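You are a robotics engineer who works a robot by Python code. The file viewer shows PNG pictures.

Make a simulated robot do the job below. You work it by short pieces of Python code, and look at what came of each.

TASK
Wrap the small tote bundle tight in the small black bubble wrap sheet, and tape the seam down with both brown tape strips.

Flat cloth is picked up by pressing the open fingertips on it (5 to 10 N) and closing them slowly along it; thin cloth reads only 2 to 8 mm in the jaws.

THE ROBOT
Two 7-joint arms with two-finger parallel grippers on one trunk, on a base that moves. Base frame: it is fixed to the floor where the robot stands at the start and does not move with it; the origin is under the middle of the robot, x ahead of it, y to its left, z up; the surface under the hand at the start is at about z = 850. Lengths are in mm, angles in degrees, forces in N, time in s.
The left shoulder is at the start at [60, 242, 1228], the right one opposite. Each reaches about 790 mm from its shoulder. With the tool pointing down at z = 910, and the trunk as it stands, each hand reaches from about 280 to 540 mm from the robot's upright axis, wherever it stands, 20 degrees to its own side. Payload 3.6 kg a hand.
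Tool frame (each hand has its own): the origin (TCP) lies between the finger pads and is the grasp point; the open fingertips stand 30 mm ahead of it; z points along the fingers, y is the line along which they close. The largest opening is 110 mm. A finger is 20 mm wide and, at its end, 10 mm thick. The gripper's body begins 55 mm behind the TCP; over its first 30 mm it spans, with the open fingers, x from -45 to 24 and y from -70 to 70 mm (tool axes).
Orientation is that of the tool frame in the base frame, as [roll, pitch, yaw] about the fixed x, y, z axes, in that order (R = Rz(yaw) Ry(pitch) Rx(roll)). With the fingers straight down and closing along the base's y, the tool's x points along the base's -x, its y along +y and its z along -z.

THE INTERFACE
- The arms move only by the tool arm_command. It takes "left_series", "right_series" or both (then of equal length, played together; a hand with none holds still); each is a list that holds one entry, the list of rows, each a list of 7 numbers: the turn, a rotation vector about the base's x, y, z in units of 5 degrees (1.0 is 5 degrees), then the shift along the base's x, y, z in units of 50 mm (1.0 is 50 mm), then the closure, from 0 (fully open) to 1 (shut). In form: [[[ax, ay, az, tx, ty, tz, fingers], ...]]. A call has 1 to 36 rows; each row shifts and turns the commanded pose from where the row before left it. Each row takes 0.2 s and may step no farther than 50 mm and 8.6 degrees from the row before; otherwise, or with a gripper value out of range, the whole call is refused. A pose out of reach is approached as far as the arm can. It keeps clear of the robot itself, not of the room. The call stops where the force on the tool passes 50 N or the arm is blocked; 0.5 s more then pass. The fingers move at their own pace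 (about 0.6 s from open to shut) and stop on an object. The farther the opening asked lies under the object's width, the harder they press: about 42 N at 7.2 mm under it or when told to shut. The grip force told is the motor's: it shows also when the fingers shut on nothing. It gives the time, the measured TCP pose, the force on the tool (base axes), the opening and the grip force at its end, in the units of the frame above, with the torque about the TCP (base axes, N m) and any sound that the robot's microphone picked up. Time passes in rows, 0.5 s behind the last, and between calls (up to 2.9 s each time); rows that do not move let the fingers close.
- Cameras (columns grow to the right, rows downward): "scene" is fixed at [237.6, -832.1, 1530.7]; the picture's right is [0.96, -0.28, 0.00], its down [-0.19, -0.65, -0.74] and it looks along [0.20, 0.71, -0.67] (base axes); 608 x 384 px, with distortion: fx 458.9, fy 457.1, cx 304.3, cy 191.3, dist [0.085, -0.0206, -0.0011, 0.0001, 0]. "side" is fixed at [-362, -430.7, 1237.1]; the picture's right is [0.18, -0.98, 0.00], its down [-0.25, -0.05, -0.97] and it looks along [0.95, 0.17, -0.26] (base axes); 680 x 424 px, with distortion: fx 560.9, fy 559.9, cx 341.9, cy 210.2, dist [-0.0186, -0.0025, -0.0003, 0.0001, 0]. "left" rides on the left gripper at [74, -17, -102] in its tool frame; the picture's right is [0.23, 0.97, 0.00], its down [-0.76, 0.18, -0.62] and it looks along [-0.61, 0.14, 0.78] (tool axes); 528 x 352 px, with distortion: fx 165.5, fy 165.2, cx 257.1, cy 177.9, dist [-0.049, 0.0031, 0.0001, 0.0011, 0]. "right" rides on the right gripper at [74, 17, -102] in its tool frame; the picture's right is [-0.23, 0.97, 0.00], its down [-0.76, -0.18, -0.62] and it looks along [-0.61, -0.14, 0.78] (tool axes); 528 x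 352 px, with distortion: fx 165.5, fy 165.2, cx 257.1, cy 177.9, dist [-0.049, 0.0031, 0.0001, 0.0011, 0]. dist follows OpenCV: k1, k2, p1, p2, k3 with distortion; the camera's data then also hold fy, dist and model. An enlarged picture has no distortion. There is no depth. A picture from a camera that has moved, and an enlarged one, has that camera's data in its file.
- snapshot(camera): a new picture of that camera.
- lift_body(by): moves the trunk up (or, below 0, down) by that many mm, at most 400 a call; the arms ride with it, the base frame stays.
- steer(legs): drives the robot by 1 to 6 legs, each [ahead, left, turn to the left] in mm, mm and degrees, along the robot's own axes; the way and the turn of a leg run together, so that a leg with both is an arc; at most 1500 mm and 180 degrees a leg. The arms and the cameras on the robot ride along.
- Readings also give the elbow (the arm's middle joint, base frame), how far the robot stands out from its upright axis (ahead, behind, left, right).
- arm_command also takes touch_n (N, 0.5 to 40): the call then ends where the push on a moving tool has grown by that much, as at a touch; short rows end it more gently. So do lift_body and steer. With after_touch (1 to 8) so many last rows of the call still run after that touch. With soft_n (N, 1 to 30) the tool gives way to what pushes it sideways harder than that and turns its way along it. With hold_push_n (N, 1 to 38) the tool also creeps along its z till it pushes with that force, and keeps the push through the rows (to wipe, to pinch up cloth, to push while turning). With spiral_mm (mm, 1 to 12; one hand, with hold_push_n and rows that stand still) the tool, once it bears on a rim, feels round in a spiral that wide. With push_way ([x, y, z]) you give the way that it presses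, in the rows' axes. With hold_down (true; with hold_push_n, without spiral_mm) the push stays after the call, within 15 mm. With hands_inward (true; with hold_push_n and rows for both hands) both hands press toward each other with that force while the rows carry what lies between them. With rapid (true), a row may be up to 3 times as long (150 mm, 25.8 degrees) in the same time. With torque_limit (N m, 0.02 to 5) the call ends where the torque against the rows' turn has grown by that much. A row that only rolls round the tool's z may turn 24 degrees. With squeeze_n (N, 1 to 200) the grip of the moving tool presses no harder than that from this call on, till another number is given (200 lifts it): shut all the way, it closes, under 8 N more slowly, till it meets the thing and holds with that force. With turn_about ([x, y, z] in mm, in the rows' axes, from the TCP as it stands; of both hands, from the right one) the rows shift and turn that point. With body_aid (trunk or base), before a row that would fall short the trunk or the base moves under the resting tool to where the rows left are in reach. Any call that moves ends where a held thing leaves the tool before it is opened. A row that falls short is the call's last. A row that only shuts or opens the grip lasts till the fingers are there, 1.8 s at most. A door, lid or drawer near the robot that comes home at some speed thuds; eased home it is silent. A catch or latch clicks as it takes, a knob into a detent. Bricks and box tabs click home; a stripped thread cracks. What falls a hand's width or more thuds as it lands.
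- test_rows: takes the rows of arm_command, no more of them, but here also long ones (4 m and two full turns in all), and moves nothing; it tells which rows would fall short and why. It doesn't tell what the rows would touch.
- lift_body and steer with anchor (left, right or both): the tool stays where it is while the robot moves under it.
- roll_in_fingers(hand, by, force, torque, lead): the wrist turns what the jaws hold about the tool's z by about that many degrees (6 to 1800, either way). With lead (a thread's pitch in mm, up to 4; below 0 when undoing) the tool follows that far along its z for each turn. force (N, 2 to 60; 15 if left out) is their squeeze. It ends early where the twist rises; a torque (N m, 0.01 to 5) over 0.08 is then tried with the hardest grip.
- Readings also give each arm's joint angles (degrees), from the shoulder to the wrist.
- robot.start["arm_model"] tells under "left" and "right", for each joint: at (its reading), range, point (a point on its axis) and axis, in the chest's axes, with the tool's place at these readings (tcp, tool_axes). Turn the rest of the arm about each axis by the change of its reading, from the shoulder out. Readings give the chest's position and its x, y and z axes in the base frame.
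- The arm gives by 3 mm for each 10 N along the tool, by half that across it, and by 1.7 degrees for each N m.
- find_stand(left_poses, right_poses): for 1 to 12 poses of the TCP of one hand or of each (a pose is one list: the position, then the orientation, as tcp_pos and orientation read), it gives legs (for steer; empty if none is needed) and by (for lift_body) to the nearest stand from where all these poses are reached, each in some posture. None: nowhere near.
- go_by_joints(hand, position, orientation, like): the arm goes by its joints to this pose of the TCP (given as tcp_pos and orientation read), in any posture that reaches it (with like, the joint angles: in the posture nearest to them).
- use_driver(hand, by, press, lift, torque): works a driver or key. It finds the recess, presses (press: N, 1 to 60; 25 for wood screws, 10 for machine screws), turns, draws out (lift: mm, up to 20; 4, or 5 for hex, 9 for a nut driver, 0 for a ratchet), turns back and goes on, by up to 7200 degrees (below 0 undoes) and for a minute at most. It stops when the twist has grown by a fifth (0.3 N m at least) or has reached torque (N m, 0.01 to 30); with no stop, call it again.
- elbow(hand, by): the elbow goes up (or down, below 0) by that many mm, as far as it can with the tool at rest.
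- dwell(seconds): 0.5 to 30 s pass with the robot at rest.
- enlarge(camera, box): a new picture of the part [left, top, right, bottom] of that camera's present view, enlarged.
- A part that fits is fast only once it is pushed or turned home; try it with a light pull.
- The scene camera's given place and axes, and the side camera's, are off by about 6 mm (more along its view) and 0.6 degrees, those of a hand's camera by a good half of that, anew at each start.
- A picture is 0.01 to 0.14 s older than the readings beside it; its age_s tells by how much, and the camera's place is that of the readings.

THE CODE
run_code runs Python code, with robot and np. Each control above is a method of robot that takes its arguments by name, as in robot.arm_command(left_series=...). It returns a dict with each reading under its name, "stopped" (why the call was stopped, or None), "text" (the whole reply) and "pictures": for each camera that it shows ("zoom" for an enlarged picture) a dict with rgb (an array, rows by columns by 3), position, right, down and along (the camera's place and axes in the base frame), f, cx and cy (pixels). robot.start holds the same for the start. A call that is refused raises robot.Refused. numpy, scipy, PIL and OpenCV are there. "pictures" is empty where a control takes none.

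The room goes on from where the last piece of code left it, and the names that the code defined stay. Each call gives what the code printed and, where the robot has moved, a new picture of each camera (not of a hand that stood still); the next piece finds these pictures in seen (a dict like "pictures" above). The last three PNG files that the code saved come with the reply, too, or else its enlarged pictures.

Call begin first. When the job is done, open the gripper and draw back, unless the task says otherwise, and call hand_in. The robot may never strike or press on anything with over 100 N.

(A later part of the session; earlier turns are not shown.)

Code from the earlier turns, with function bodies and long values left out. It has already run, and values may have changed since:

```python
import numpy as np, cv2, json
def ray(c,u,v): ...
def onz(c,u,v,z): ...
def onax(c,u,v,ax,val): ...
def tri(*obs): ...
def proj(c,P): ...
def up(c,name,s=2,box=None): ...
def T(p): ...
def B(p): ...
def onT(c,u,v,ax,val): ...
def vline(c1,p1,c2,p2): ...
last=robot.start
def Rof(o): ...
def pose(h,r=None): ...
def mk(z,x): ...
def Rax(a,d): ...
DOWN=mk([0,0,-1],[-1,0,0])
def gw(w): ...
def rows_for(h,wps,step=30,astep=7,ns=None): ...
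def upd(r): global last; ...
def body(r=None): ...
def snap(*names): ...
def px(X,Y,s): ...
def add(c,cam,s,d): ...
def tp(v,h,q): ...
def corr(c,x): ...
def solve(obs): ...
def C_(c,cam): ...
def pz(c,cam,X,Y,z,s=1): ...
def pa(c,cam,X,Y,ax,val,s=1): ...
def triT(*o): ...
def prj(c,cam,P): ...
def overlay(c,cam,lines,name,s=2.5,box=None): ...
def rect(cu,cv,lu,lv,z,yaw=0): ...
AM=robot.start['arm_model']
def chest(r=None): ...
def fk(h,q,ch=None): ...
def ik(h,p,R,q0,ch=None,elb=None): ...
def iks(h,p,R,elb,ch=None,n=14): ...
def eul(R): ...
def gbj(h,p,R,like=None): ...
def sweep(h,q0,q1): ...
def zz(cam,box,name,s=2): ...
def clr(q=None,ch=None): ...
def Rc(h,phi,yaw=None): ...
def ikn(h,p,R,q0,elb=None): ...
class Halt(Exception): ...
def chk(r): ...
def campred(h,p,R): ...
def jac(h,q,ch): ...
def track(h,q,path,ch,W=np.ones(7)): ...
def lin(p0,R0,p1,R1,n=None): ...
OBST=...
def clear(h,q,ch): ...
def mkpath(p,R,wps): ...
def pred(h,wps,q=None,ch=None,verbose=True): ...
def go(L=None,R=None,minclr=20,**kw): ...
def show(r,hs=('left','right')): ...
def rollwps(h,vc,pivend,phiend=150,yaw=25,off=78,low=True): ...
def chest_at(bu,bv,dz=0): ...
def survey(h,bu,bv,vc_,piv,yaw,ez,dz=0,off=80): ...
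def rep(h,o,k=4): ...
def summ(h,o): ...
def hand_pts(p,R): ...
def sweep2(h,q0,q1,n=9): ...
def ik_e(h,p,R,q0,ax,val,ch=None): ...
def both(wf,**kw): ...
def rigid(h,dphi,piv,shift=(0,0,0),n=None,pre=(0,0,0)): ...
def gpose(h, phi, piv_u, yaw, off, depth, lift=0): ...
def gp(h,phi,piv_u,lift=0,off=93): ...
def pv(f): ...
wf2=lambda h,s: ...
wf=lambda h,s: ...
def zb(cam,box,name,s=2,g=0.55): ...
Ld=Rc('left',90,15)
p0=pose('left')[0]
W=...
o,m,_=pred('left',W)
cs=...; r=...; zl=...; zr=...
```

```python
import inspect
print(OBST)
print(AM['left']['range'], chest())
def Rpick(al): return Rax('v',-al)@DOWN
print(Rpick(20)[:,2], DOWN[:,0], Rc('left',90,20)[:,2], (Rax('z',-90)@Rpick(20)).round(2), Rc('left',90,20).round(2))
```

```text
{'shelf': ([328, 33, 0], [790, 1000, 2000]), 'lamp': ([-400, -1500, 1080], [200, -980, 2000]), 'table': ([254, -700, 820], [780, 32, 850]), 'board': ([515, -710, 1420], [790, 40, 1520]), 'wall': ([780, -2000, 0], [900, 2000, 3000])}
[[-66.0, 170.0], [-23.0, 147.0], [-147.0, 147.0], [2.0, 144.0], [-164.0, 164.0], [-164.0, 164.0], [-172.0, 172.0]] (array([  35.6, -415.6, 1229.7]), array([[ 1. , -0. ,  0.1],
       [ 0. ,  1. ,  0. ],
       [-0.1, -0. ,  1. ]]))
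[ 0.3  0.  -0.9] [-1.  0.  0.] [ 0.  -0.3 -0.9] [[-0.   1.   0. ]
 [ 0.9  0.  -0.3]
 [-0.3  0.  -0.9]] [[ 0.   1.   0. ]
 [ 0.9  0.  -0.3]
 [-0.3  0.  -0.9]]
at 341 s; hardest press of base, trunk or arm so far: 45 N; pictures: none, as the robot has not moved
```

```python
def summ2(h,o,ch,tag=''):
    lo,hi=np.array(AM[h]['range']).T;Q=np.array([x[0] for x in o]);E=np.array([x[1] for x in o]);cs=[clear(h,q,ch) for q in Q]
    print('   ',tag,'margin',np.minimum(Q-lo,hi-Q).min(0).round(0),'err',round(max(x[2] for x in o),1),{k:round(min(c[k] for c in cs)) for k in ('shelf','lamp','table','wall')},'end',Q[-1].round(0),E[-1].round(0))
    return Q[-1]
def seq(h,q,ch,segs):
    for tag,w in segs:
        p,R=fk(h,q,ch)[:2]
        o=track(h,q,mkpath(p,R,[(a,b,None,1) for a,b in w]),ch); q=summ2(h,o,ch,tag)
    return q
vc=-362
for (bu,bv) in [(45,-400),(50,-430),(50,-370)]:
  for a,al in [(505,20)]:
    b=a-85
    ch=chest_at(bu,bv); print('base',bu,bv,'a',a,'alpha',al)
    qL=np.array(last['left_joint angles'],float); qR=np.array(last['right_joint angles'],float)
    seq('left',qL,ch,[('pre',[([470,-260,1000],Rc('left',90,20))]),('lock',[([b+15,vc+50,980],Rc('left',85,30)),([b+15,vc+50,935],Rc('left',85,30))]),
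       ('pick1',[([b+15,vc+70,1000],Rc('left',90,20)),([520,-180,1040],Rax('z',-45)@Rpick(al)),([612,-34,1040],Rpick(al)),([612,-34,990],Rpick(al))]),
       ('lay1',[([612,-60,1050],Rpick(al)),([520,-180,1040],Rax('z',-45)@Rpick(al)),([b,vc+60,990],Rc('left',100,al)),([a,vc+60,937],Rc('left',100,al))]),
       ('pick2',[([a,vc+70,1000],Rc('left',90,20)),([540,-180,1040],Rax('z',-45)@Rpick(al)),([674,-34,1040],Rpick(al)),([674,-34,990],Rpick(al))]),
       ('lay2',[([674,-60,1050],Rpick(al)),([520,-180,1040],Rax('z',-45)@Rpick(al)),([b,vc-45,990],Rc('left',100,al)),([a,vc-45,937],Rc('left',100,al))])])
    seq('right',qR,ch,[('pre',[([520,-520,990],Rc('right',90,30)),([a+97,vc,960],Rc('right',100,15))]),('cinch',[([a+97,vc,882],Rc('right',100,15)),([a+54,vc,884],Rc('right',94,15))]),
       ('flap',[([a+95,vc,900],Rc('right',90,5)),([a+95,vc,881],Rc('right',90,5)),([a+20,vc,950],Rc('right',90,20)),([a-45,vc-20,936],Rc('right',90,40))]),
       ('hold2',[([a-45,vc-120,936],Rc('right',90,40))])])
```

```text
base 45 -400 a 505 alpha 20
    pre margin [ 96.  48. 112.  29.  44.  27. 152.] err 0.0 {'shelf': 3, 'lamp': 762, 'table': 79, 'wall': 219} end [  47.   31.  -35.  115.  120. -137.   20.] [ 300.  -12. 1032.]
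    lock margin [ 90.  40. 115.  20.  48.  29. 154.] err 0.0 {'shelf': 20, 'lamp': 719, 'table': 54, 'wall': 275} end [  24.   17.  -25.  121.   96. -129.    2.] [218. -76. 948.]
    pick1 margin [ 96.  44. 109.  22.  44.  26. 107.] err 0.0 {'shelf': -48, 'lamp': 720, 'table': 67, 'wall': 164} end [  48.   39.  -22.   91.   84. -120.   58.] [ 287.   32. 1059.]
    lay1 margin [111.  38. 106.  26.  36.  20. 101.] err 0.0 {'shelf': -39, 'lamp': 714, 'table': 103, 'wall': 164} end [  45.   15.  -33.   93.  115. -144.   15.] [ 312.  -90. 1003.]
    pick2 margin [108.  40. 114.  34.  46.  20. 119.] err 0.0 {'shelf': -21, 'lamp': 745, 'table': 109, 'wall': 102} end [  57.   29.  -20.   71.   73. -115.   45.] [ 336.  -15. 1074.]
    lay2 margin [107.  20. 101.  27.  43.  16. 114.] err 0.0 {'shelf': -16, 'lamp': 615, 'table': 99, 'wall': 102} end [  45.   -3.  -32.   85.  102. -147.   18.] [ 316. -191. 1000.]
    pre margin [ 93.  17.  85.  39.  51.  53. 143.] err 0.0 {'shelf': 380, 'lamp': 157, 'table': 103, 'wall': 96} end [  77.   -6.  -62.   41.  108. -111.  -11.] [ 400. -582. 1139.]
    cinch margin [ 95.  11.  81.  21.  59.  57. 144.] err 2.5 {'shelf': 380, 'lamp': 289, 'table': 110, 'wall': 96} end [  65.    2.  -66.   62.   95. -100.   -7.] [ 378. -626. 1073.]
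    flap margin [ 98.  15.  78.  38.  66.  60. 159.] err 0.0 {'shelf': 357, 'lamp': 217, 'table': 116, 'wall': 130} end [ 47.  23. -56. 106.  91. -85.  -3.] [ 310. -742. 1013.]
    hold2 margin [109.  50.  92.  32.  63.  79. 159.] err 0.0 {'shelf': 477, 'lamp': 133, 'table': 128, 'wall': 270} end [ 43.  39. -49. 112. 101. -84. -13.] [ 273. -819. 1032.]
base 50 -430 a 505 alpha 20
    pre margin [ 96.  49. 115.  27.  41.  27. 155.] err 0.0 {'shelf': 15, 'lamp': 742, 'table': 80, 'wall': 216} end [  44.   35.  -32.  117.  123. -137.   17.] [ 290.  -20. 1034.]
    lock margin [ 87.  44. 118.  18.  46.  30. 157.] err 0.0 {'shelf': 32, 'lamp': 719, 'table': 59, 'wall': 275} end [  21.   21.  -21.  123.   99. -129.    0.] [211. -85. 950.]
    pick1 margin [ 94.  48. 112.  19.  42.  27. 112.] err 0.0 {'shelf': -31, 'lamp': 720, 'table': 71, 'wall': 164} end [  46.   42.  -19.   89.   85. -118.   54.] [ 282.   13. 1061.]
    lay1 margin [109.  43. 109.  24.  34.  20. 105.] err 0.0 {'shelf': -24, 'lamp': 714, 'table': 105, 'wall': 164} end [  43.   20.  -32.   96.  118. -144.   14.] [ 308.  -95. 1005.]
    pick2 margin [108.  45. 115.  33.  43.  20. 123.] err 0.0 {'shelf': -5, 'lamp': 742, 'table': 111, 'wall': 102} end [  57.   31.  -18.   69.   74. -114.   42.] [ 335.  -32. 1076.]
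    lay2 margin [108.  25. 102.  25.  41.  17. 118.] err 0.0 {'shelf': -1, 'lamp': 615, 'table': 96, 'wall': 102} end [  44.    2.  -32.   89.  107. -147.   20.] [ 319. -190.  996.]
    pre margin [ 92.  11.  85.  32.  54.  54. 144.] err 0.0 {'shelf': 380, 'lamp': 146, 'table': 103, 'wall': 96} end [  78.  -12.  -61.   34.  106. -109.  -13.] [ 400. -582. 1148.]
    cinch margin [ 93.   5.  75.  14.  60.  59. 142.] err 9.5 {'shelf': 380, 'lamp': 259, 'table': 111, 'wall': 96} end [ 68.  -2. -72.  58.  97. -95.  -7.] [ 388. -634. 1088.]
    flap margin [ 95.   9.  72.  31.  66.  66. 156.] err 0.0 {'shelf': 357, 'lamp': 204, 'table': 116, 'wall': 130} end [ 53.  21. -64. 104.  89. -79.  -0.] [ 336. -760. 1029.]
    hold2 margin [115.  49.  84.  32.  66.  85. 162.] err 0.0 {'shelf': 477, 'lamp': 123, 'table': 139, 'wall': 270} end [ 49.  38. -59. 112.  98. -78. -10.] [ 299. -842. 1045.]
base 50 -370 a 505 alpha 20
    pre margin [ 96.  48. 109.  29.  46.  27. 148.] err 0.0 {'shelf': -14, 'lamp': 762, 'table': 77, 'wall': 214} end [  48.   27.  -38.  115.  118. -137.   24.] [ 315.   -1. 1029.]
    lock margin [ 91.  37. 111.  20.  51.  29. 150.] err 0.0 {'shelf': 4, 'lamp': 719, 'table': 49, 'wall': 275} end [  25.   14.  -29.  121.   92. -128.    4.] [229. -64. 945.]
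    pick1 margin [ 97.  41. 105.  22.  46.  25. 101.] err 0.0 {'shelf': -50, 'lamp': 720, 'table': 64, 'wall': 164} end [  48.   38.  -25.   94.   85. -122.   64.] [ 296.   56. 1056.]
    lay1 margin [111.  34. 103.  25.  38.  20.  95.] err 0.0 {'shelf': -50, 'lamp': 714, 'table': 100, 'wall': 164} end [  45.   11.  -34.   93.  113. -144.   17.] [ 319.  -82. 1000.]
    pick2 margin [109.  36. 112.  32.  48.  19. 114.] err 0.0 {'shelf': -43, 'lamp': 745, 'table': 106, 'wall': 102} end [  56.   28.  -22.   75.   74. -118.   51.] [ 341.    8. 1067.]
    lay2 margin [108.  15. 100.  27.  46.  16. 108.] err 0.0 {'shelf': -38, 'lamp': 615, 'table': 99, 'wall': 102} end [  45.   -8.  -32.   82.   97. -146.   17.] [ 318. -187. 1002.]
    pre margin [ 95.  24.  85.  40.  49.  51. 142.] err 0.0 {'shelf': 380, 'lamp': 161, 'table': 98, 'wall': 96} end [  75.    1.  -62.   51.  111. -113.   -7.] [ 406. -590. 1127.]
    cinch margin [ 97.  20.  81.  38.  56.  54. 151.] err 0.0 {'shelf': 380, 'lamp': 313, 'table': 110, 'wall': 96} end [  63.    8.  -66.   69.   96. -101.   -6.] [ 379. -627. 1067.]
    flap margin [ 99.  22.  78.  34.  64.  59. 162.] err 0.0 {'shelf': 357, 'lamp': 220, 'table': 116, 'wall': 130} end [ 46.  29. -55. 110.  93. -85.  -5.] [ 304. -739. 1017.]
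    hold2 margin [107.  56.  94.  31.  60.  80. 155.] err 0.0 {'shelf': 477, 'lamp': 133, 'table': 132, 'wall': 270} end [ 41.  44. -47. 113. 104. -83. -17.] [ 263. -812. 1041.]
at 341 s; hardest press of base, trunk or arm so far: 45 N; pictures: none, as the robot has not moved
```

```python
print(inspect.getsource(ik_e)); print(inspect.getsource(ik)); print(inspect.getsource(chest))
def swivels(h,p,R,ch,q0,n=40,ds=3.0):
    # walk the null space both ways from an IK solution
    lo,hi=np.array(AM[h]['range']).T
    o=track(h,q0,[(np.array(p,float),R)]*12,ch); q,_,e=o[-1]
    if e>1: return []
    res=[q]
    for sg in (1,-1):
        qq=q.copy();prev=None
        for i in range(n):
            J=jac(h,qq,ch)[3]; nv=np.linalg.svd(J)[2][-1]
            if prev is None: nv=nv*sg*np.sign(nv[2])
            elif nv@prev<0: nv=-nv
            prev=nv; q2=qq+ds*nv
            if (q2<lo).any() or (q2>hi).any(): break
            qq,_,e=track(h,q2,[(np.array(p,float),R)],ch)[-1]
            if e>1: break
            res.append(qq) if sg>0 else res.insert(0,qq)
    return res
q0=np.array([50,30,-20,80,80,-118,45.])
lo,hi=np.array(AM['left']['range']).T
for (bu,bv) in [(45,-400),(45,-440),(10,-420)]:
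  ch=chest_at(bu,bv)
  for al in (20,35):
    for u in (612,674):
        S=swivels('left',[u-(al-20)*.4,-34,995],Rpick(al),ch,q0)
        print(bu,bv,al,u,len(S))
        for q in S[::6]:
            c=clear('left',q,ch)
            if c['shelf']>-10: print('     ',q.round(0),fk('left',q,ch)[2][3].round(0),'shelf',round(c['shelf']),'table',round(c['table']),'marg',np.minimum(q-lo,hi-q).min().round(0))
```

```text
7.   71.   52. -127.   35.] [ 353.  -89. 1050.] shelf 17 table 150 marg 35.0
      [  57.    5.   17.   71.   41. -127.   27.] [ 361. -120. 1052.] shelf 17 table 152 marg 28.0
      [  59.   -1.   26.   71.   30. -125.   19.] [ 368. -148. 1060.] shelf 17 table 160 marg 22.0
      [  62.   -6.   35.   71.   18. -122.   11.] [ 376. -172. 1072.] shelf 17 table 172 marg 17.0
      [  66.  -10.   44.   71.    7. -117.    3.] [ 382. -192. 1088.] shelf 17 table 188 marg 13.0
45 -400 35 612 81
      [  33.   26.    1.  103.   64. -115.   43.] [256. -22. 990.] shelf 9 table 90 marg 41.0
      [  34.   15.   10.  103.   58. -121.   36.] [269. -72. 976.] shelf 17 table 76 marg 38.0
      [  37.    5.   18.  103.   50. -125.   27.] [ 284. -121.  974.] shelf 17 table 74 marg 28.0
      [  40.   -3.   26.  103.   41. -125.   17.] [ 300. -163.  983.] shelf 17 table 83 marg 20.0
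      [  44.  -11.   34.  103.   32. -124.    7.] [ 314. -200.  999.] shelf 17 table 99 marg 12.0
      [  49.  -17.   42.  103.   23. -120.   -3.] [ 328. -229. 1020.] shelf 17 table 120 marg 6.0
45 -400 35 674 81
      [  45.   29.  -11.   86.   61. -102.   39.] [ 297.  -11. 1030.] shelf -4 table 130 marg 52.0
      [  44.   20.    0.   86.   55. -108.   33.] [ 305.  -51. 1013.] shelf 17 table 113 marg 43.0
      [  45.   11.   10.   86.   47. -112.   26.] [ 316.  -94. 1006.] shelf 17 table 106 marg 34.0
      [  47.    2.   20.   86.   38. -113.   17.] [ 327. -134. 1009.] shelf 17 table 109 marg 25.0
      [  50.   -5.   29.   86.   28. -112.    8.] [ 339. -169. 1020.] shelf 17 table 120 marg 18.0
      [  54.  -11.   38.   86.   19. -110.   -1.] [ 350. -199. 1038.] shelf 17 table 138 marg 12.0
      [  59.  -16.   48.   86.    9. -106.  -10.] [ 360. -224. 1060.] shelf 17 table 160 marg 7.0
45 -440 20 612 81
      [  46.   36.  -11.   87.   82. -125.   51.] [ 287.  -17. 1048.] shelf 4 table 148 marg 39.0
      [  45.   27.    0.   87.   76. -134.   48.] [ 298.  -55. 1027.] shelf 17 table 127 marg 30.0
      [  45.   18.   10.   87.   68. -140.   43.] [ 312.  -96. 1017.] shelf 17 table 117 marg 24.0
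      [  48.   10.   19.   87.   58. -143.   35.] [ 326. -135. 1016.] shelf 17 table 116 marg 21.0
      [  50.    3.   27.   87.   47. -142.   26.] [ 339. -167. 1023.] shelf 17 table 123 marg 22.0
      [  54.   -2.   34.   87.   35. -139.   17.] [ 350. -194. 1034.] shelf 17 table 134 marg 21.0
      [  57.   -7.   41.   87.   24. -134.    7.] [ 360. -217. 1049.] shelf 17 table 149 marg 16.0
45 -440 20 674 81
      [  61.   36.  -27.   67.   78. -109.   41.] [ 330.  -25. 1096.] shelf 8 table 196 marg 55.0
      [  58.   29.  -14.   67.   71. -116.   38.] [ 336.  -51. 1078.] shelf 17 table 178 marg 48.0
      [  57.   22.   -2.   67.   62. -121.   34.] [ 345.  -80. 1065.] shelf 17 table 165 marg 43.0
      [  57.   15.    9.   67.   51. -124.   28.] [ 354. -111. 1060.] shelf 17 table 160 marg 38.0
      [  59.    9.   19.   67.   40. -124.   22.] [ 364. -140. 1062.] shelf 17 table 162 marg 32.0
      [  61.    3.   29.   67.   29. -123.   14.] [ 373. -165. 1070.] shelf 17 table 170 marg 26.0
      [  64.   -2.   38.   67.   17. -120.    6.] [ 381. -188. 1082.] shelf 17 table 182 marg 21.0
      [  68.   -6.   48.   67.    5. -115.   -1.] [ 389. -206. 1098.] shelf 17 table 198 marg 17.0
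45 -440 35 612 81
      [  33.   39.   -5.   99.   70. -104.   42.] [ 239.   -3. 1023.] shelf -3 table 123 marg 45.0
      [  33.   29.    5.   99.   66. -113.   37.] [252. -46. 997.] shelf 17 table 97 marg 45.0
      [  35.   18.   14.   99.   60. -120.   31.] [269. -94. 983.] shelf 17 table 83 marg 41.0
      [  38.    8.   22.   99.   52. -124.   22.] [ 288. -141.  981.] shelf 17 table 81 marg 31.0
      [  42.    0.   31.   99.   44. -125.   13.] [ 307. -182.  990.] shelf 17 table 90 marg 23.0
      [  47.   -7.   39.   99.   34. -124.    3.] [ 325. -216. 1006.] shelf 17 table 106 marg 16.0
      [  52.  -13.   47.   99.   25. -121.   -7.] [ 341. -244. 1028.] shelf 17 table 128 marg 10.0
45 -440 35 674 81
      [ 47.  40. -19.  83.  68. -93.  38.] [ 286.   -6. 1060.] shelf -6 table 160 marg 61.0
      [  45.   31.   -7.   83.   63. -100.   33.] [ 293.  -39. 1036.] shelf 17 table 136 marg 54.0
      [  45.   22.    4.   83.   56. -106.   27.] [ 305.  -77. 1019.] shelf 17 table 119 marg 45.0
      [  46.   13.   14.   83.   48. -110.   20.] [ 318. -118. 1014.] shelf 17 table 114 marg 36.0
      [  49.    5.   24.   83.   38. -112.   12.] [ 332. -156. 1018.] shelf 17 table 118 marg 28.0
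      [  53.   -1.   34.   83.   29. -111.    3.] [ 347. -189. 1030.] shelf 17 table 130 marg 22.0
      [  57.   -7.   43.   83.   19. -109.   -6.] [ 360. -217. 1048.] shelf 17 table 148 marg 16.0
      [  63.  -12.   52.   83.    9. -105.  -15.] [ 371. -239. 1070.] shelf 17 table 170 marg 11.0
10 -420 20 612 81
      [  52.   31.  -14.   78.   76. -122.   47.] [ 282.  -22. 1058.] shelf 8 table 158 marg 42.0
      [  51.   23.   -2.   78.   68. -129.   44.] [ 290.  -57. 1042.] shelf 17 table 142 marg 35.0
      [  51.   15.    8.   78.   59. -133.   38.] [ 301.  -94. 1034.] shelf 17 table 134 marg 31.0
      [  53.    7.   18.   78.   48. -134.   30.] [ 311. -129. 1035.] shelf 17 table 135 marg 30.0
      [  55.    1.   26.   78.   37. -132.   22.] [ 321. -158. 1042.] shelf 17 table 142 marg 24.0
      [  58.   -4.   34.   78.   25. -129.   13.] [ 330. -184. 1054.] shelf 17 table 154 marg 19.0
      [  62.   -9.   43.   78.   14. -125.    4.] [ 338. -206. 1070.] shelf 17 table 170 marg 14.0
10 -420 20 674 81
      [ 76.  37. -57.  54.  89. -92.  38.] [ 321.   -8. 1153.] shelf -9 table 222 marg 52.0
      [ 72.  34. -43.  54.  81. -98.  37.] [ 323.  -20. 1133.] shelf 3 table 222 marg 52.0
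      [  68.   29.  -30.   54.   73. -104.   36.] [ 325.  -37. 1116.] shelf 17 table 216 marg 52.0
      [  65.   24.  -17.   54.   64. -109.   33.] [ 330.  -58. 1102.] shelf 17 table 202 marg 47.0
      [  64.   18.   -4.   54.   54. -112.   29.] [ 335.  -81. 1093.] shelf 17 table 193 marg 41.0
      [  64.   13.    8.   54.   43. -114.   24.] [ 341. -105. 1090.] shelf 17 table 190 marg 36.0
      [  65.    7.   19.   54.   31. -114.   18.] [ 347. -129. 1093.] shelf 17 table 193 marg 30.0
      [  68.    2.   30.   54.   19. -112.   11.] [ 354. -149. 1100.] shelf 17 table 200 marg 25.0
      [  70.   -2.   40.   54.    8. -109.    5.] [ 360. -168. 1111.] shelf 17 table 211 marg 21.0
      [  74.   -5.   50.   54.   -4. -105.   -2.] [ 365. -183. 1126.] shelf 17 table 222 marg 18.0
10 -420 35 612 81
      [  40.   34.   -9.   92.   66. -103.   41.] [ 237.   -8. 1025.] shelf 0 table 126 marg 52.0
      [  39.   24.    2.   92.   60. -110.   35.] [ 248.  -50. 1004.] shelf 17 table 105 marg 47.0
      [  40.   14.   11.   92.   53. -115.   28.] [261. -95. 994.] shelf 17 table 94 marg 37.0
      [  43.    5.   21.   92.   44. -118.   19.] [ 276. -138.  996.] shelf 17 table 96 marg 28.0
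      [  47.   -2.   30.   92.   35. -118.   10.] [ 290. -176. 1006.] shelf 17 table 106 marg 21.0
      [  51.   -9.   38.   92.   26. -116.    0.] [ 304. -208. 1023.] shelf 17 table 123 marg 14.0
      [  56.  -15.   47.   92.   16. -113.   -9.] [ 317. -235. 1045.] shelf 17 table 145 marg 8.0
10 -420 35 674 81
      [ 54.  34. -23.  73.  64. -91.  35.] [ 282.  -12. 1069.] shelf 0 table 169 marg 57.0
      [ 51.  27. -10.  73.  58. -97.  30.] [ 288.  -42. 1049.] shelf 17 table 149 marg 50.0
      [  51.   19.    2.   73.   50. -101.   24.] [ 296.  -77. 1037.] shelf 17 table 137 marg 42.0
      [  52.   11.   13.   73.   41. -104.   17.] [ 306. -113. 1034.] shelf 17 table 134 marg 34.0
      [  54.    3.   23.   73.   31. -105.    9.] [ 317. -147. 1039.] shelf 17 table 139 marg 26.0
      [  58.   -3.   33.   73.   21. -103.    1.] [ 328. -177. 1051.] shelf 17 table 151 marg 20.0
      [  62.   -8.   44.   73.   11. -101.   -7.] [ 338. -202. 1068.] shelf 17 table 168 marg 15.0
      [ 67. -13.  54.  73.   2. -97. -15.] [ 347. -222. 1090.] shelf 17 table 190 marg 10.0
at 341 s; hardest press of base, trunk or arm so far: 45 N; pictures: none, as the robot has not moved
```

```python
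OBST2={'upright':([328,33,0],[368,80,2000]),'upboard':([328,33,1255],[790,1000,1300]),'lowboard':([328,33,900],[790,1000,955]),'back':([735,33,0],[790,80,2000]),'bottle':([380,85,950],[460,200,1230])}
def clear2(h,q,ch):
    tcp,R,p=fk(h,q,ch)
    P=np.concatenate([np.linspace(p[1],p[3],10),np.linspace(p[3],p[5],10),np.linspace(p[5],p[6],3)])
    return {k:float(np.linalg.norm(np.maximum(0,np.maximum(np.array(lo)-P,P-np.array(hi))),axis=1).min()-50) for k,(lo,hi) in OBST2.items()}
def summ2(h,o,ch,tag=''):
    lo,hi=np.array(AM[h]['range']).T;Q=np.array([x[0] for x in o]);E=np.array([x[1] for x in o]);cs=[{**clear(h,q,ch),**clear2(h,q,ch)} for q in Q]
    ks=('upright','upboard','table') if h=='left' else ('lamp','table')
    print('   ',tag,'marg',np.minimum(Q-lo,hi-Q).min(0).round(0),'err',round(max(x[2] for x in o),1),{k:round(min(c[k] for c in cs)) for k in ks},'end',Q[-1].round(0),E[-1].round(0))
    return Q[-1]
def lowest(h,q,ch):
    p,R=fk(h,q,ch)[:2];S=swivels(h,p,R,ch,q,n=25);return min(S,key=lambda s:fk(h,s,ch)[2][3][2])
for (bu,bv) in [(-4,-416),(20,-410)]:
  for a,al in [(460,30)]:
    b=a-85
    ch=chest_at(bu,bv); print('base',bu,bv,'a',a,'alpha',al)
    qL=np.array(last['left_joint angles'],float); qR=np.array(last['right_joint angles'],float)
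    q=seq('left',qL,ch,[('pre',[([470,-200,950],Rc('left',90,25)),([450,-260,985],Rc('left',90,20))]),('lock',[([b+15,vc+50,980],Rc('left',85,30)),([b+15,vc+50,935],Rc('left',85,30))]),
       ('via',[([b+15,vc+70,1000],Rc('left',90,20)),([480,-230,1030],Rax('z',-45)@Rpick(al))])])
    q=lowest('left',q,ch); print('    low',q.round(0))
    q=seq('left',q,ch,[('pick1',[([612,-34,1040],Rpick(al)),([612,-34,990],Rpick(al))]),
       ('lay1',[([612,-60,1050],Rpick(al)),([500,-200,1040],Rax('z',-45)@Rpick(al)),([b,vc+70,990],Rc('left',100,al)),([a,vc+70,937],Rc('left',100,al))]),
       ('via',[([a,vc+80,1000],Rc('left',90,20)),([500,-230,1030],Rax('z',-45)@Rpick(al))])])
    q=lowest('left',q,ch); print('    low',q.round(0))
    q=seq('left',q,ch,[('pick2',[([674,-34,1040],Rpick(al)),([674,-34,990],Rpick(al))]),
       ('lay2',[([674,-60,1050],Rpick(al)),([500,-200,1040],Rax('z',-45)@Rpick(al)),([b,vc-40,990],Rc('left',100,al)),([a,vc-40,937],Rc('left',100,al))])])
    seq('right',qR,ch,[('pre',[([500,-520,990],Rc('right',90,30)),([a+97,vc,960],Rc('right',100,15))]),('cinch',[([a+97,vc,882],Rc('right',100,15)),([a+54,vc,884],Rc('right',94,15))]),
       ('flap',[([a+95,vc,900],Rc('right',90,5)),([a+95,vc,881],Rc('right',90,5)),([a+20,vc,950],Rc('right',90,20)),([a-45,vc-20,936],Rc('right',90,35))]),
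       ('hold2',[([a-45,vc-120,936],Rc('right',90,35))])])
```

```text
base -4 -416 a 460 alpha 30
    pre marg [ 99.  49. 115.  36.  47.  26. 157.] err 0.0 {'upright': 47, 'upboard': 152, 'table': 96} end [  45.   29.  -32.  108.  117. -138.   12.] [ 251.  -37. 1025.]
    lock marg [ 89.  42. 118.  20.  50.  29. 160.] err 0.0 {'upright': 67, 'upboard': 182, 'table': 82} end [  23.   19.  -23.  121.   98. -129.    0.] [167. -82. 950.]
    via marg [ 96.  46. 110.  22.  44.  26. 128.] err 0.0 {'upright': 54, 'upboard': 142, 'table': 84} end [  41.   30.  -21.  118.   99. -127.   44.] [ 231.  -24. 1016.]
    low [  36.   10.   -5.  118.  109. -163.   55.]
    pick1 marg [102.  24. 134.  28.  58.   0. 118.] err 0.0 {'upright': 50, 'upboard': 34, 'table': 76} end [  46.   14.    9.   83.   52. -117.   29.] [ 270.  -92. 1015.]
    lay1 marg [ 99.  22. 127.  25.  26.   0. 123.] err 0.0 {'upright': 58, 'upboard': 51, 'table': 73} end [  36.    7.  -11.   94.  124. -164.   19.] [ 234. -142.  973.]
    via marg [104.  33. 123.  31.  36.   1. 125.] err 0.0 {'upright': 92, 'upboard': 155, 'table': 82} end [  38.   10.   -6.  113.  102. -155.   47.] [ 241. -120.  982.]
    low [  38.    6.   -2.  113.  105. -164.   50.]
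    pick2 marg [105.  21. 136.  33.  63.   0. 124.] err 0.0 {'upright': 60, 'upboard': 34, 'table': 82} end [  58.   15.    4.   61.   44. -102.   21.] [ 310.  -92. 1065.]
    lay2 marg [101.  10. 118.  27.  39.   2. 123.] err 0.0 {'upright': 67, 'upboard': 51, 'table': 69} end [  36.  -13.  -11.   88.  102. -162.   15.] [ 231. -248.  980.]
    pre marg [ 91.  12.  86.  30.  52.  54. 143.] err 0.0 {'lamp': 142, 'table': 103} end [  79.  -11.  -61.   32.  107. -109.  -15.] [ 348. -572. 1151.]
    cinch marg [ 92.   6.  85.  13.  60.  59. 140.] err 18.0 {'lamp': 273, 'table': 111} end [  63.   -3.  -60.   57.   90. -103.   -8.] [ 323. -616. 1067.]
    flap marg [ 98.   9.  84.  31.  70.  55. 154.] err 0.0 {'lamp': 223, 'table': 104} end [ 46.  16. -53. 103.  89. -97.   3.] [ 265. -722. 1003.]
    hold2 marg [108.  43.  96.  33.  65.  67. 167.] err 0.0 {'lamp': 143, 'table': 110} end [ 42.  32. -46. 111.  99. -97.  -5.] [ 233. -802. 1013.]
base 20 -410 a 460 alpha 30
    pre marg [ 97.  50. 115.  30.  46.  27. 156.] err 0.0 {'upright': 34, 'upboard': 152, 'table': 88} end [  44.   30.  -32.  114.  118. -137.   16.] [ 265.  -23. 1022.]
    lock marg [ 86.  43. 117.  15.  50.  29. 156.] err 0.0 {'upright': 50, 'upboard': 179, 'table': 72} end [  20.   20.  -24.  126.   97. -129.    3.] [177. -72. 946.]
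    via marg [ 93.  47. 109.  17.  44.  27. 124.] err 0.0 {'upright': 34, 'upboard': 138, 'table': 75} end [  39.   32.  -22.  124.  100. -127.   48.] [ 246.  -10. 1015.]
    low [  33.   13.   -7.  124.  112. -163.   60.]
    pick1 marg [100.  27. 134.  22.  54.   0. 112.] err 0.0 {'upright': 48, 'upboard': 34, 'table': 70} end [  42.   14.    9.   91.   55. -122.   33.] [ 278.  -87. 1000.]
    lay1 marg [ 96.  23. 127.  20.  25.   0. 117.] err 0.0 {'upright': 57, 'upboard': 51, 'table': 63} end [  33.    8.  -13.  100.  126. -164.   23.] [ 242. -130.  963.]
    via marg [101.  35. 121.  25.  34.   1. 120.] err 0.0 {'upright': 73, 'upboard': 155, 'table': 73} end [  36.   13.   -8.  119.  105. -155.   52.] [ 253. -100.  976.]
    low [  35.   10.   -6.  119.  108. -162.   55.]
    pick2 marg [102.  23. 136.  27.  59.   1. 118.] err 0.0 {'upright': 58, 'upboard': 34, 'table': 75} end [  53.   15.    5.   71.   47. -108.   26.] [ 317.  -86. 1042.]
    lay2 marg [ 98.  12. 116.  22.  39.   1. 118.] err 0.0 {'upright': 65, 'upboard': 51, 'table': 60} end [  33.  -11.  -15.   94.  106. -163.   21.] [ 241. -234.  968.]
    pre marg [ 95.  19.  84.  43.  52.  52. 143.] err 0.0 {'lamp': 144, 'table': 103} end [  75.   -4.  -63.   50.  109. -112.   -5.] [ 374. -604. 1128.]
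    cinch marg [ 97.  15.  79.  36.  58.  56. 154.] err 0.0 {'lamp': 279, 'table': 110} end [  64.    3.  -68.   67.   95. -100.   -2.] [ 350. -641. 1068.]
    flap marg [ 99.  17.  76.  35.  67.  60. 161.] err 0.0 {'lamp': 207, 'table': 116} end [ 50.  23. -62. 109.  89. -89.   6.] [ 297. -746. 1023.]
    hold2 marg [112.  50.  87.  28.  67.  76. 168.] err 0.0 {'lamp': 117, 'table': 137} end [ 46.  39. -55. 116.  97. -86.  -4.] [ 258. -829. 1040.]
at 341 s; hardest press of base, trunk or arm so far: 45 N; pictures: none, as the robot has not moved
```

```python
L20=Rc('left',90,20)
W=[([480,-185,950],L20,1.0,2),([556,-236,955],L20,1.0,3),([557,-238,895],L20,1.0,3)]
o,m,_=pred('left',W); summ2('left',o,chest())
r=go(L=W,step=22)
r=go(L=[([557,-238,876],L20,1.0,7)],step=3,touch_n=2.5)
p0=pose('left')[0]
r=go(L=[(None,None,None,2),(p0+[16,0,0],L20,1.0,6),(None,None,None,1)],step=3,hold_push_n=4,push_way=[0,0,-1])
r=go(L=[(p0+[18,0,60],L20,1.0,3),([500,-230,1000],L20,1.0,3)],step=22)
cs=snap('scene')['scene']; up(cs,'s.png',2)
zr=zb('right',[130,90,360,220],'zr.png',2.5)
```

```text
pred left q [48, 12, -19, 70, 87, -126, -27] elb [ 279. -117. 1017.] maxerr 0.0 min clr shelf 41 end {}
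     marg [100.  35. 125.  47.  51.  25. 145.] err 0.0 {'upright': 41, 'upboard': 148, 'table': 99} end [  48.   12.  -19.   70.   87. -126.  -27.] [ 279. -117. 1017.]
left p [ 557.  -239.7  894.2] z [ 0.   -0.34 -0.94] x [-0.    0.94 -0.34] F [-0.  -1.3 -0.9] w 0.0 gf 0.8 elb [ 280. -115. 1015.] q [48, 13, -20, 70, 87, -125, -26] shelf 105
STOPPED: stopped in row 6 (left hand): the force on the tool changed by as much as was asked; the c
left p [ 556.6 -237.9  882.8] z [ 0.   -0.34 -0.94] x [-0.    0.94 -0.34] F [-0.3  0.5  2.6] w 0.0 gf 0.6 elb [ 276. -113. 1018.] q [47, 12, -20, 69, 85, -123, -29] shelf 106
left p [ 571.1 -237.9  884.2] z [-0.   -0.35 -0.94] x [ 0.    0.94 -0.35] F [-2.  -1.   4.3] w 0.0 gf 0.6 elb [ 291. -119. 1029.] q [51, 11, -20, 62, 84, -121, -33] shelf 110
left p [ 500.1 -229.7  997.2] z [-0.   -0.34 -0.94] x [-0.    0.94 -0.34] F [0.3 0.4 0.2] w 0.0 gf 1.5 elb [ 273.  -41. 1048.] q [52, 28, -30, 95, 118, -138, 4] shelf 40
at 349 s; hardest press of base, trunk or arm so far: 45 N; pictures: scene, left, side, s.png, zr.png
```

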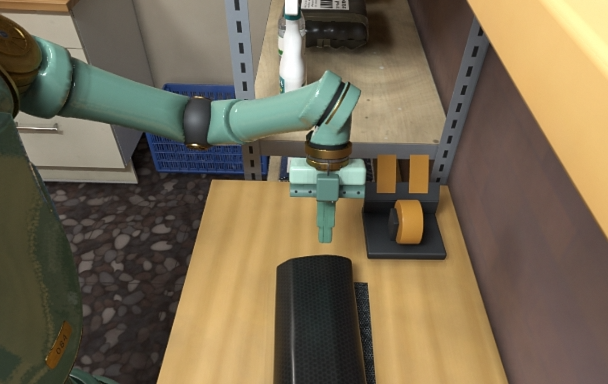

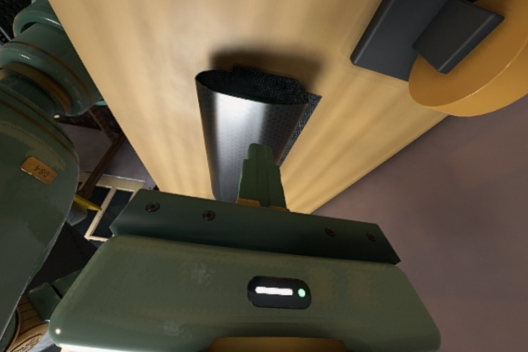

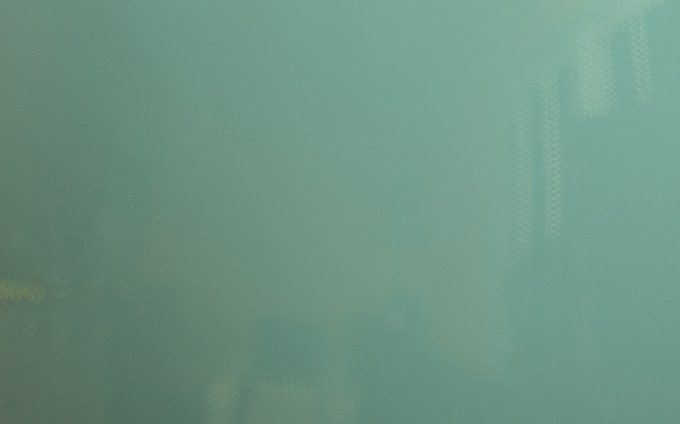

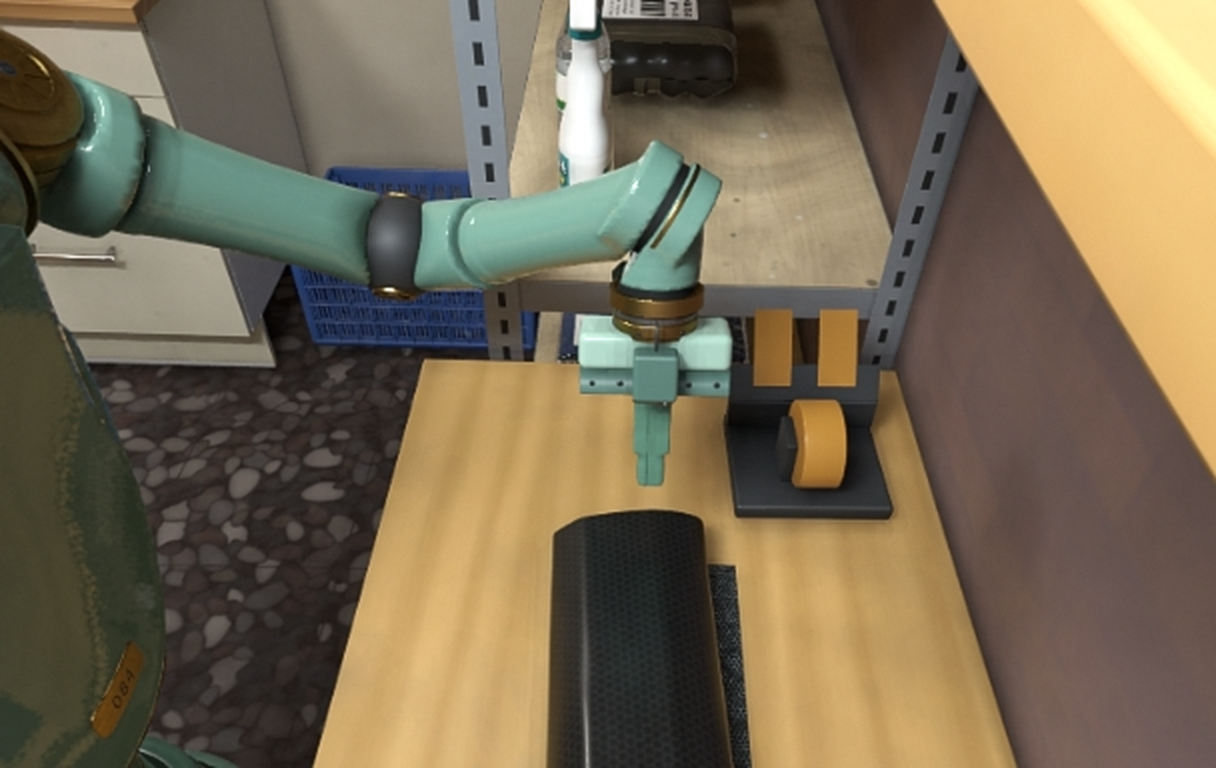

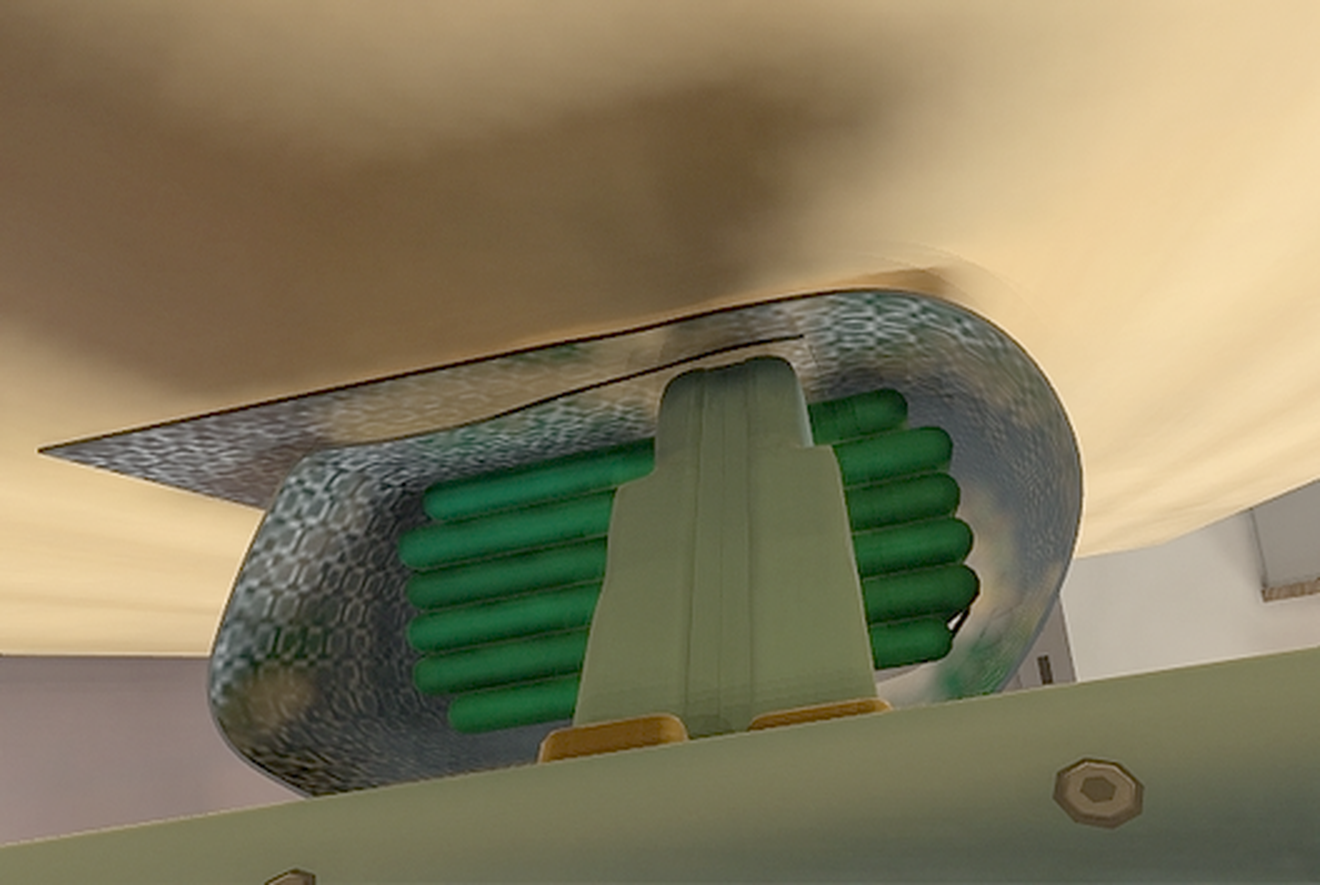

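```python
print('scene flap edge',pz(cs,'scene',735,566,852,2), pz(cs,'scene',750,766,852,2),'R corner',pz(zr,'right',39,451,852,2.5))
print('R bundle bottom corners', pz(zr,'right',422,495,858,2.5), pz(zr,'right',907,395,856,2.5))
r=go(R=[([476,-515,890],None,1.0,2),([476,-555,895],None,1.0,2),([476,-555,985],None,1.0,2),([480,-450,1000],Rc('right',90,20),1.0,3)],step=25,squeeze_n=200)
r=go(L=[([400,-270,1000],L20,1.0,3)],step=25,squeeze_n=200)
print(clear2('left',np.array(last['left_joint angles']),chest_at(20,-410)))
r=upd(robot.steer(legs=[[24,6,0]])); print(r['text'][:300]); show(r)
print(T([*last['robot x, y, heading'][:2],0]),last['robot x, y, heading'],chest())
cr=snap('right')['right']; up(cr,'r.png',2)
```

```text
scene flap edge [ 580.  -234.4  852. ] [ 578.5 -412.1  852. ] R corner [ 579.2 -510.5  852. ]
R bundle bottom corners [ 539.6 -468.   858. ] [ 446.6 -468.7  856. ]
right p [ 481.  -449.1  996.4] z [-0.01  0.34 -0.94] x [-0.   -0.94 -0.34] F [ 0.4 -0.2 -0.1] w 0.0 gf 4.1 elb [ 329. -748. 1104.] q [69, 22, -62, 95, 109, -109, 9] board 196
left p [ 398.1 -270.9 1000.8] z [-0.   -0.34 -0.94] x [ 0.    0.94 -0.34] F [ 0.  -0.4  1.3] w 0.0 gf 1.1 elb [ 239.  -12. 1038.] q [46, 35, -36, 121, 120, -133, 21] shelf 44
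{'upright': 21.72173481553058, 'upboard': 147.92615863830784, 'lowboard': 59.97339916354365, 'back': 340.21346843578687, 'bottle': 94.24611565066078}
time: 355.7
left_tcp_pos: [322.6, -379.0, 1002.3]
left_orientation: [-179.9, 19.9, 72.4]
left_force: [0.2, 0.3, -0.5]
left_moment: [0.02, -0.02, -0.01]
left_grip_width: 0.0
left_gripper_force: 1.1
left_joint angles: [45.7, 34.9, -36.4, 120.9, 120.6, -133.3, 21.2]
left_elbow: [252.8, -82.0, 1037.0]
r
left p [ 422.1 -263.7 1002.3] z [-0.   -0.34 -0.94] x [ 0.    0.94 -0.34] F [ 0.1  0.3 -0.5] w 0.0 gf 1.1 elb [ 266.   -2. 1037.] q [46, 35, -36, 121, 121, -133, 21] shelf 22
right p [ 504.  -443.2  996.5] z [-0.    0.34 -0.94] x [-0.   -0.94 -0.34] F [-0.7 -0.7 -0.2] w 0.0 gf 4.2 elb [ 354. -742. 1102.] q [69, 22, -62, 95, 109, -109, 10] board 194
[  19.3 -412.7    0. ] [-106.4, -399.2, -17.6] (array([  59.9, -408.9, 1230.7]), array([[ 1. , -0. ,  0.1],
       [ 0. ,  1. ,  0. ],
       [-0.1,  0. ,  1. ]]))
at 356 s; hardest press of base, trunk or arm so far: 45 N; pictures: scene, right, left, side, r.png
```

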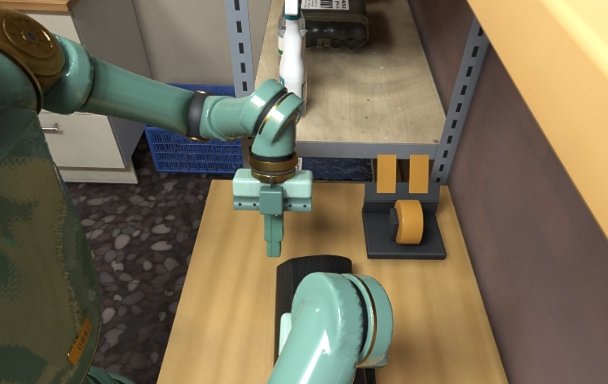

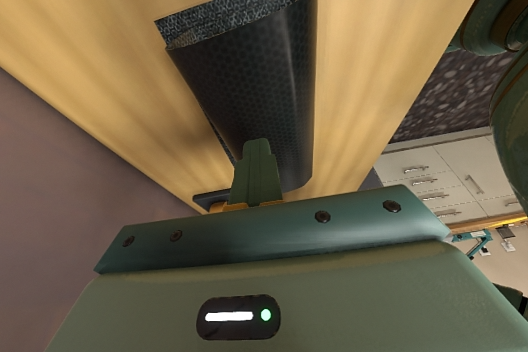

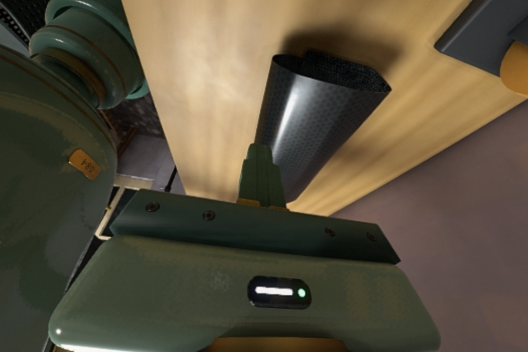

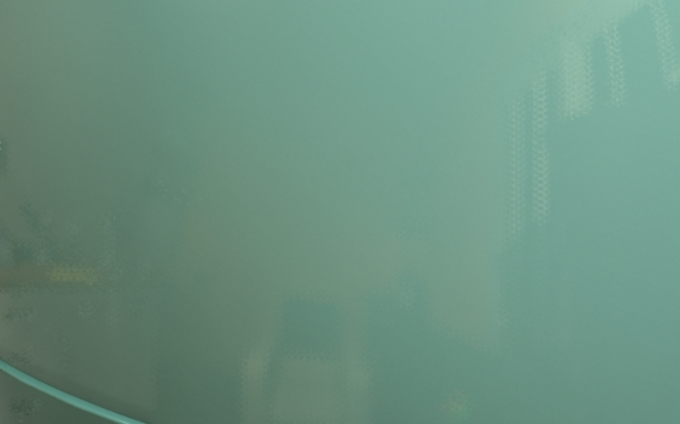

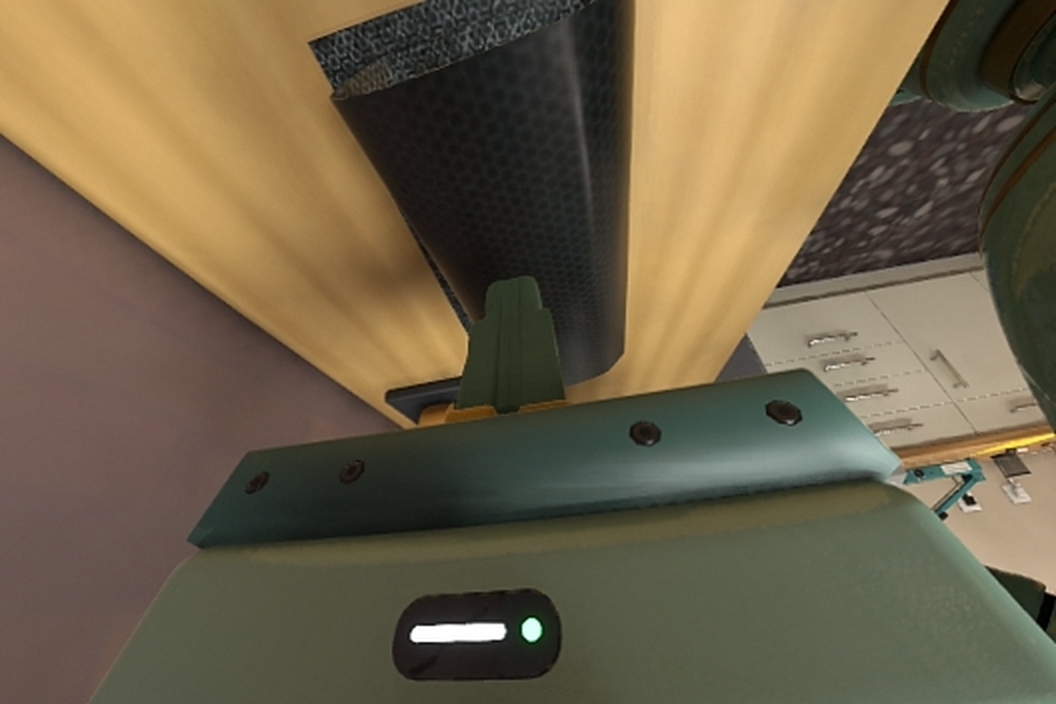

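```python
W=[([430,-200,960],Rc('left',90,22),gw(90),3),([435,-185,905],Rc('left',90,32),gw(90),3)]
o,m,_=pred('left',W); summ2('left',o,chest())
r=go(L=W,step=22)
vc=-363
def cin(w,C):
    th=min(10,np.degrees(np.arcsin(6/(w+10))))
    R=Rc('right',90+th,15)
    return np.array(C)-R@[8,-(w/2+6),30],R
C=np.array([572.,vc-2,853.])
p,R=cin(0,C); print(p,R[:,2])
W=[(p+[0,0,80],R,1.0,4),(p+[0,0,12],R,1.0,5)]
o,m,_=pred('right',W); summ2('right',o,chest())
r=go(R=W,step=20)
r=go(R=[(p+[0,0,-6],R,1.0,7)],step=3,touch_n=3)
zl=zb('left',[170,80,430,230],'zl.png',2.5)
cr=snap('right')['right']; up(cr,'r.png',2)
```

```text
pred left q [20, 30, -10, 108, 110, -126, -18] elb [171. -14. 971.] maxerr 0.0 min clr shelf 28 end {'shelf': 37, 'table': 92}
     marg [ 86.  53. 115.  24.  45.  31. 154.] err 0.0 {'upright': 28, 'upboard': 145, 'table': 92} end [  20.   30.  -10.  108.  110. -126.  -18.] [171. -14. 971.]
left p [ 434.6 -184.6  904.6] z [-0.   -0.53 -0.85] x [-0.01  0.85 -0.53] F [-0.7  1.2  0.6] w 90.4 gf 0.1 elb [170. -15. 971.] q [20, 30, -10, 108, 110, -126, -18] shelf 35
[ 571.5 -365.   884.6] [-0.2  0.3 -1. ]
 pred right q [73, -9, -63, 33, 102, -101, -21] elb [ 365. -573. 1119.] maxerr 0.0 min clr table 125 end {}
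     marg [ 93.  14.  84.  31.  54.  52. 151.] err 0.0 {'lamp': 243, 'table': 125} end [  73.   -9.  -63.   33.  102. -101.  -21.] [ 365. -573. 1119.]
right p [ 571.4 -365.   895.6] z [-0.17  0.26 -0.95] x [-0.04 -0.97 -0.25] F [-1.  -0.2  0.4] w 0.0 gf 4.1 elb [ 362. -576. 1118.] q [72, -9, -63, 33, 101, -101, -21] table 126
STOPPED: stopped in row 7 (right hand): the force on the tool changed by as much as was asked; the 
right p [ 571.2 -364.2  885.7] z [-0.17  0.26 -0.95] x [-0.04 -0.97 -0.25] F [ 0.2 -0.4  0.6] w 0.0 gf 4.4 elb [ 359. -566. 1120.] q [72, -11, -63, 29, 100, -99, -24] table 114
at 362 s; hardest press of base, trunk or arm so far: 45 N; pictures: scene, right, left, side, zl.png, r.png
```

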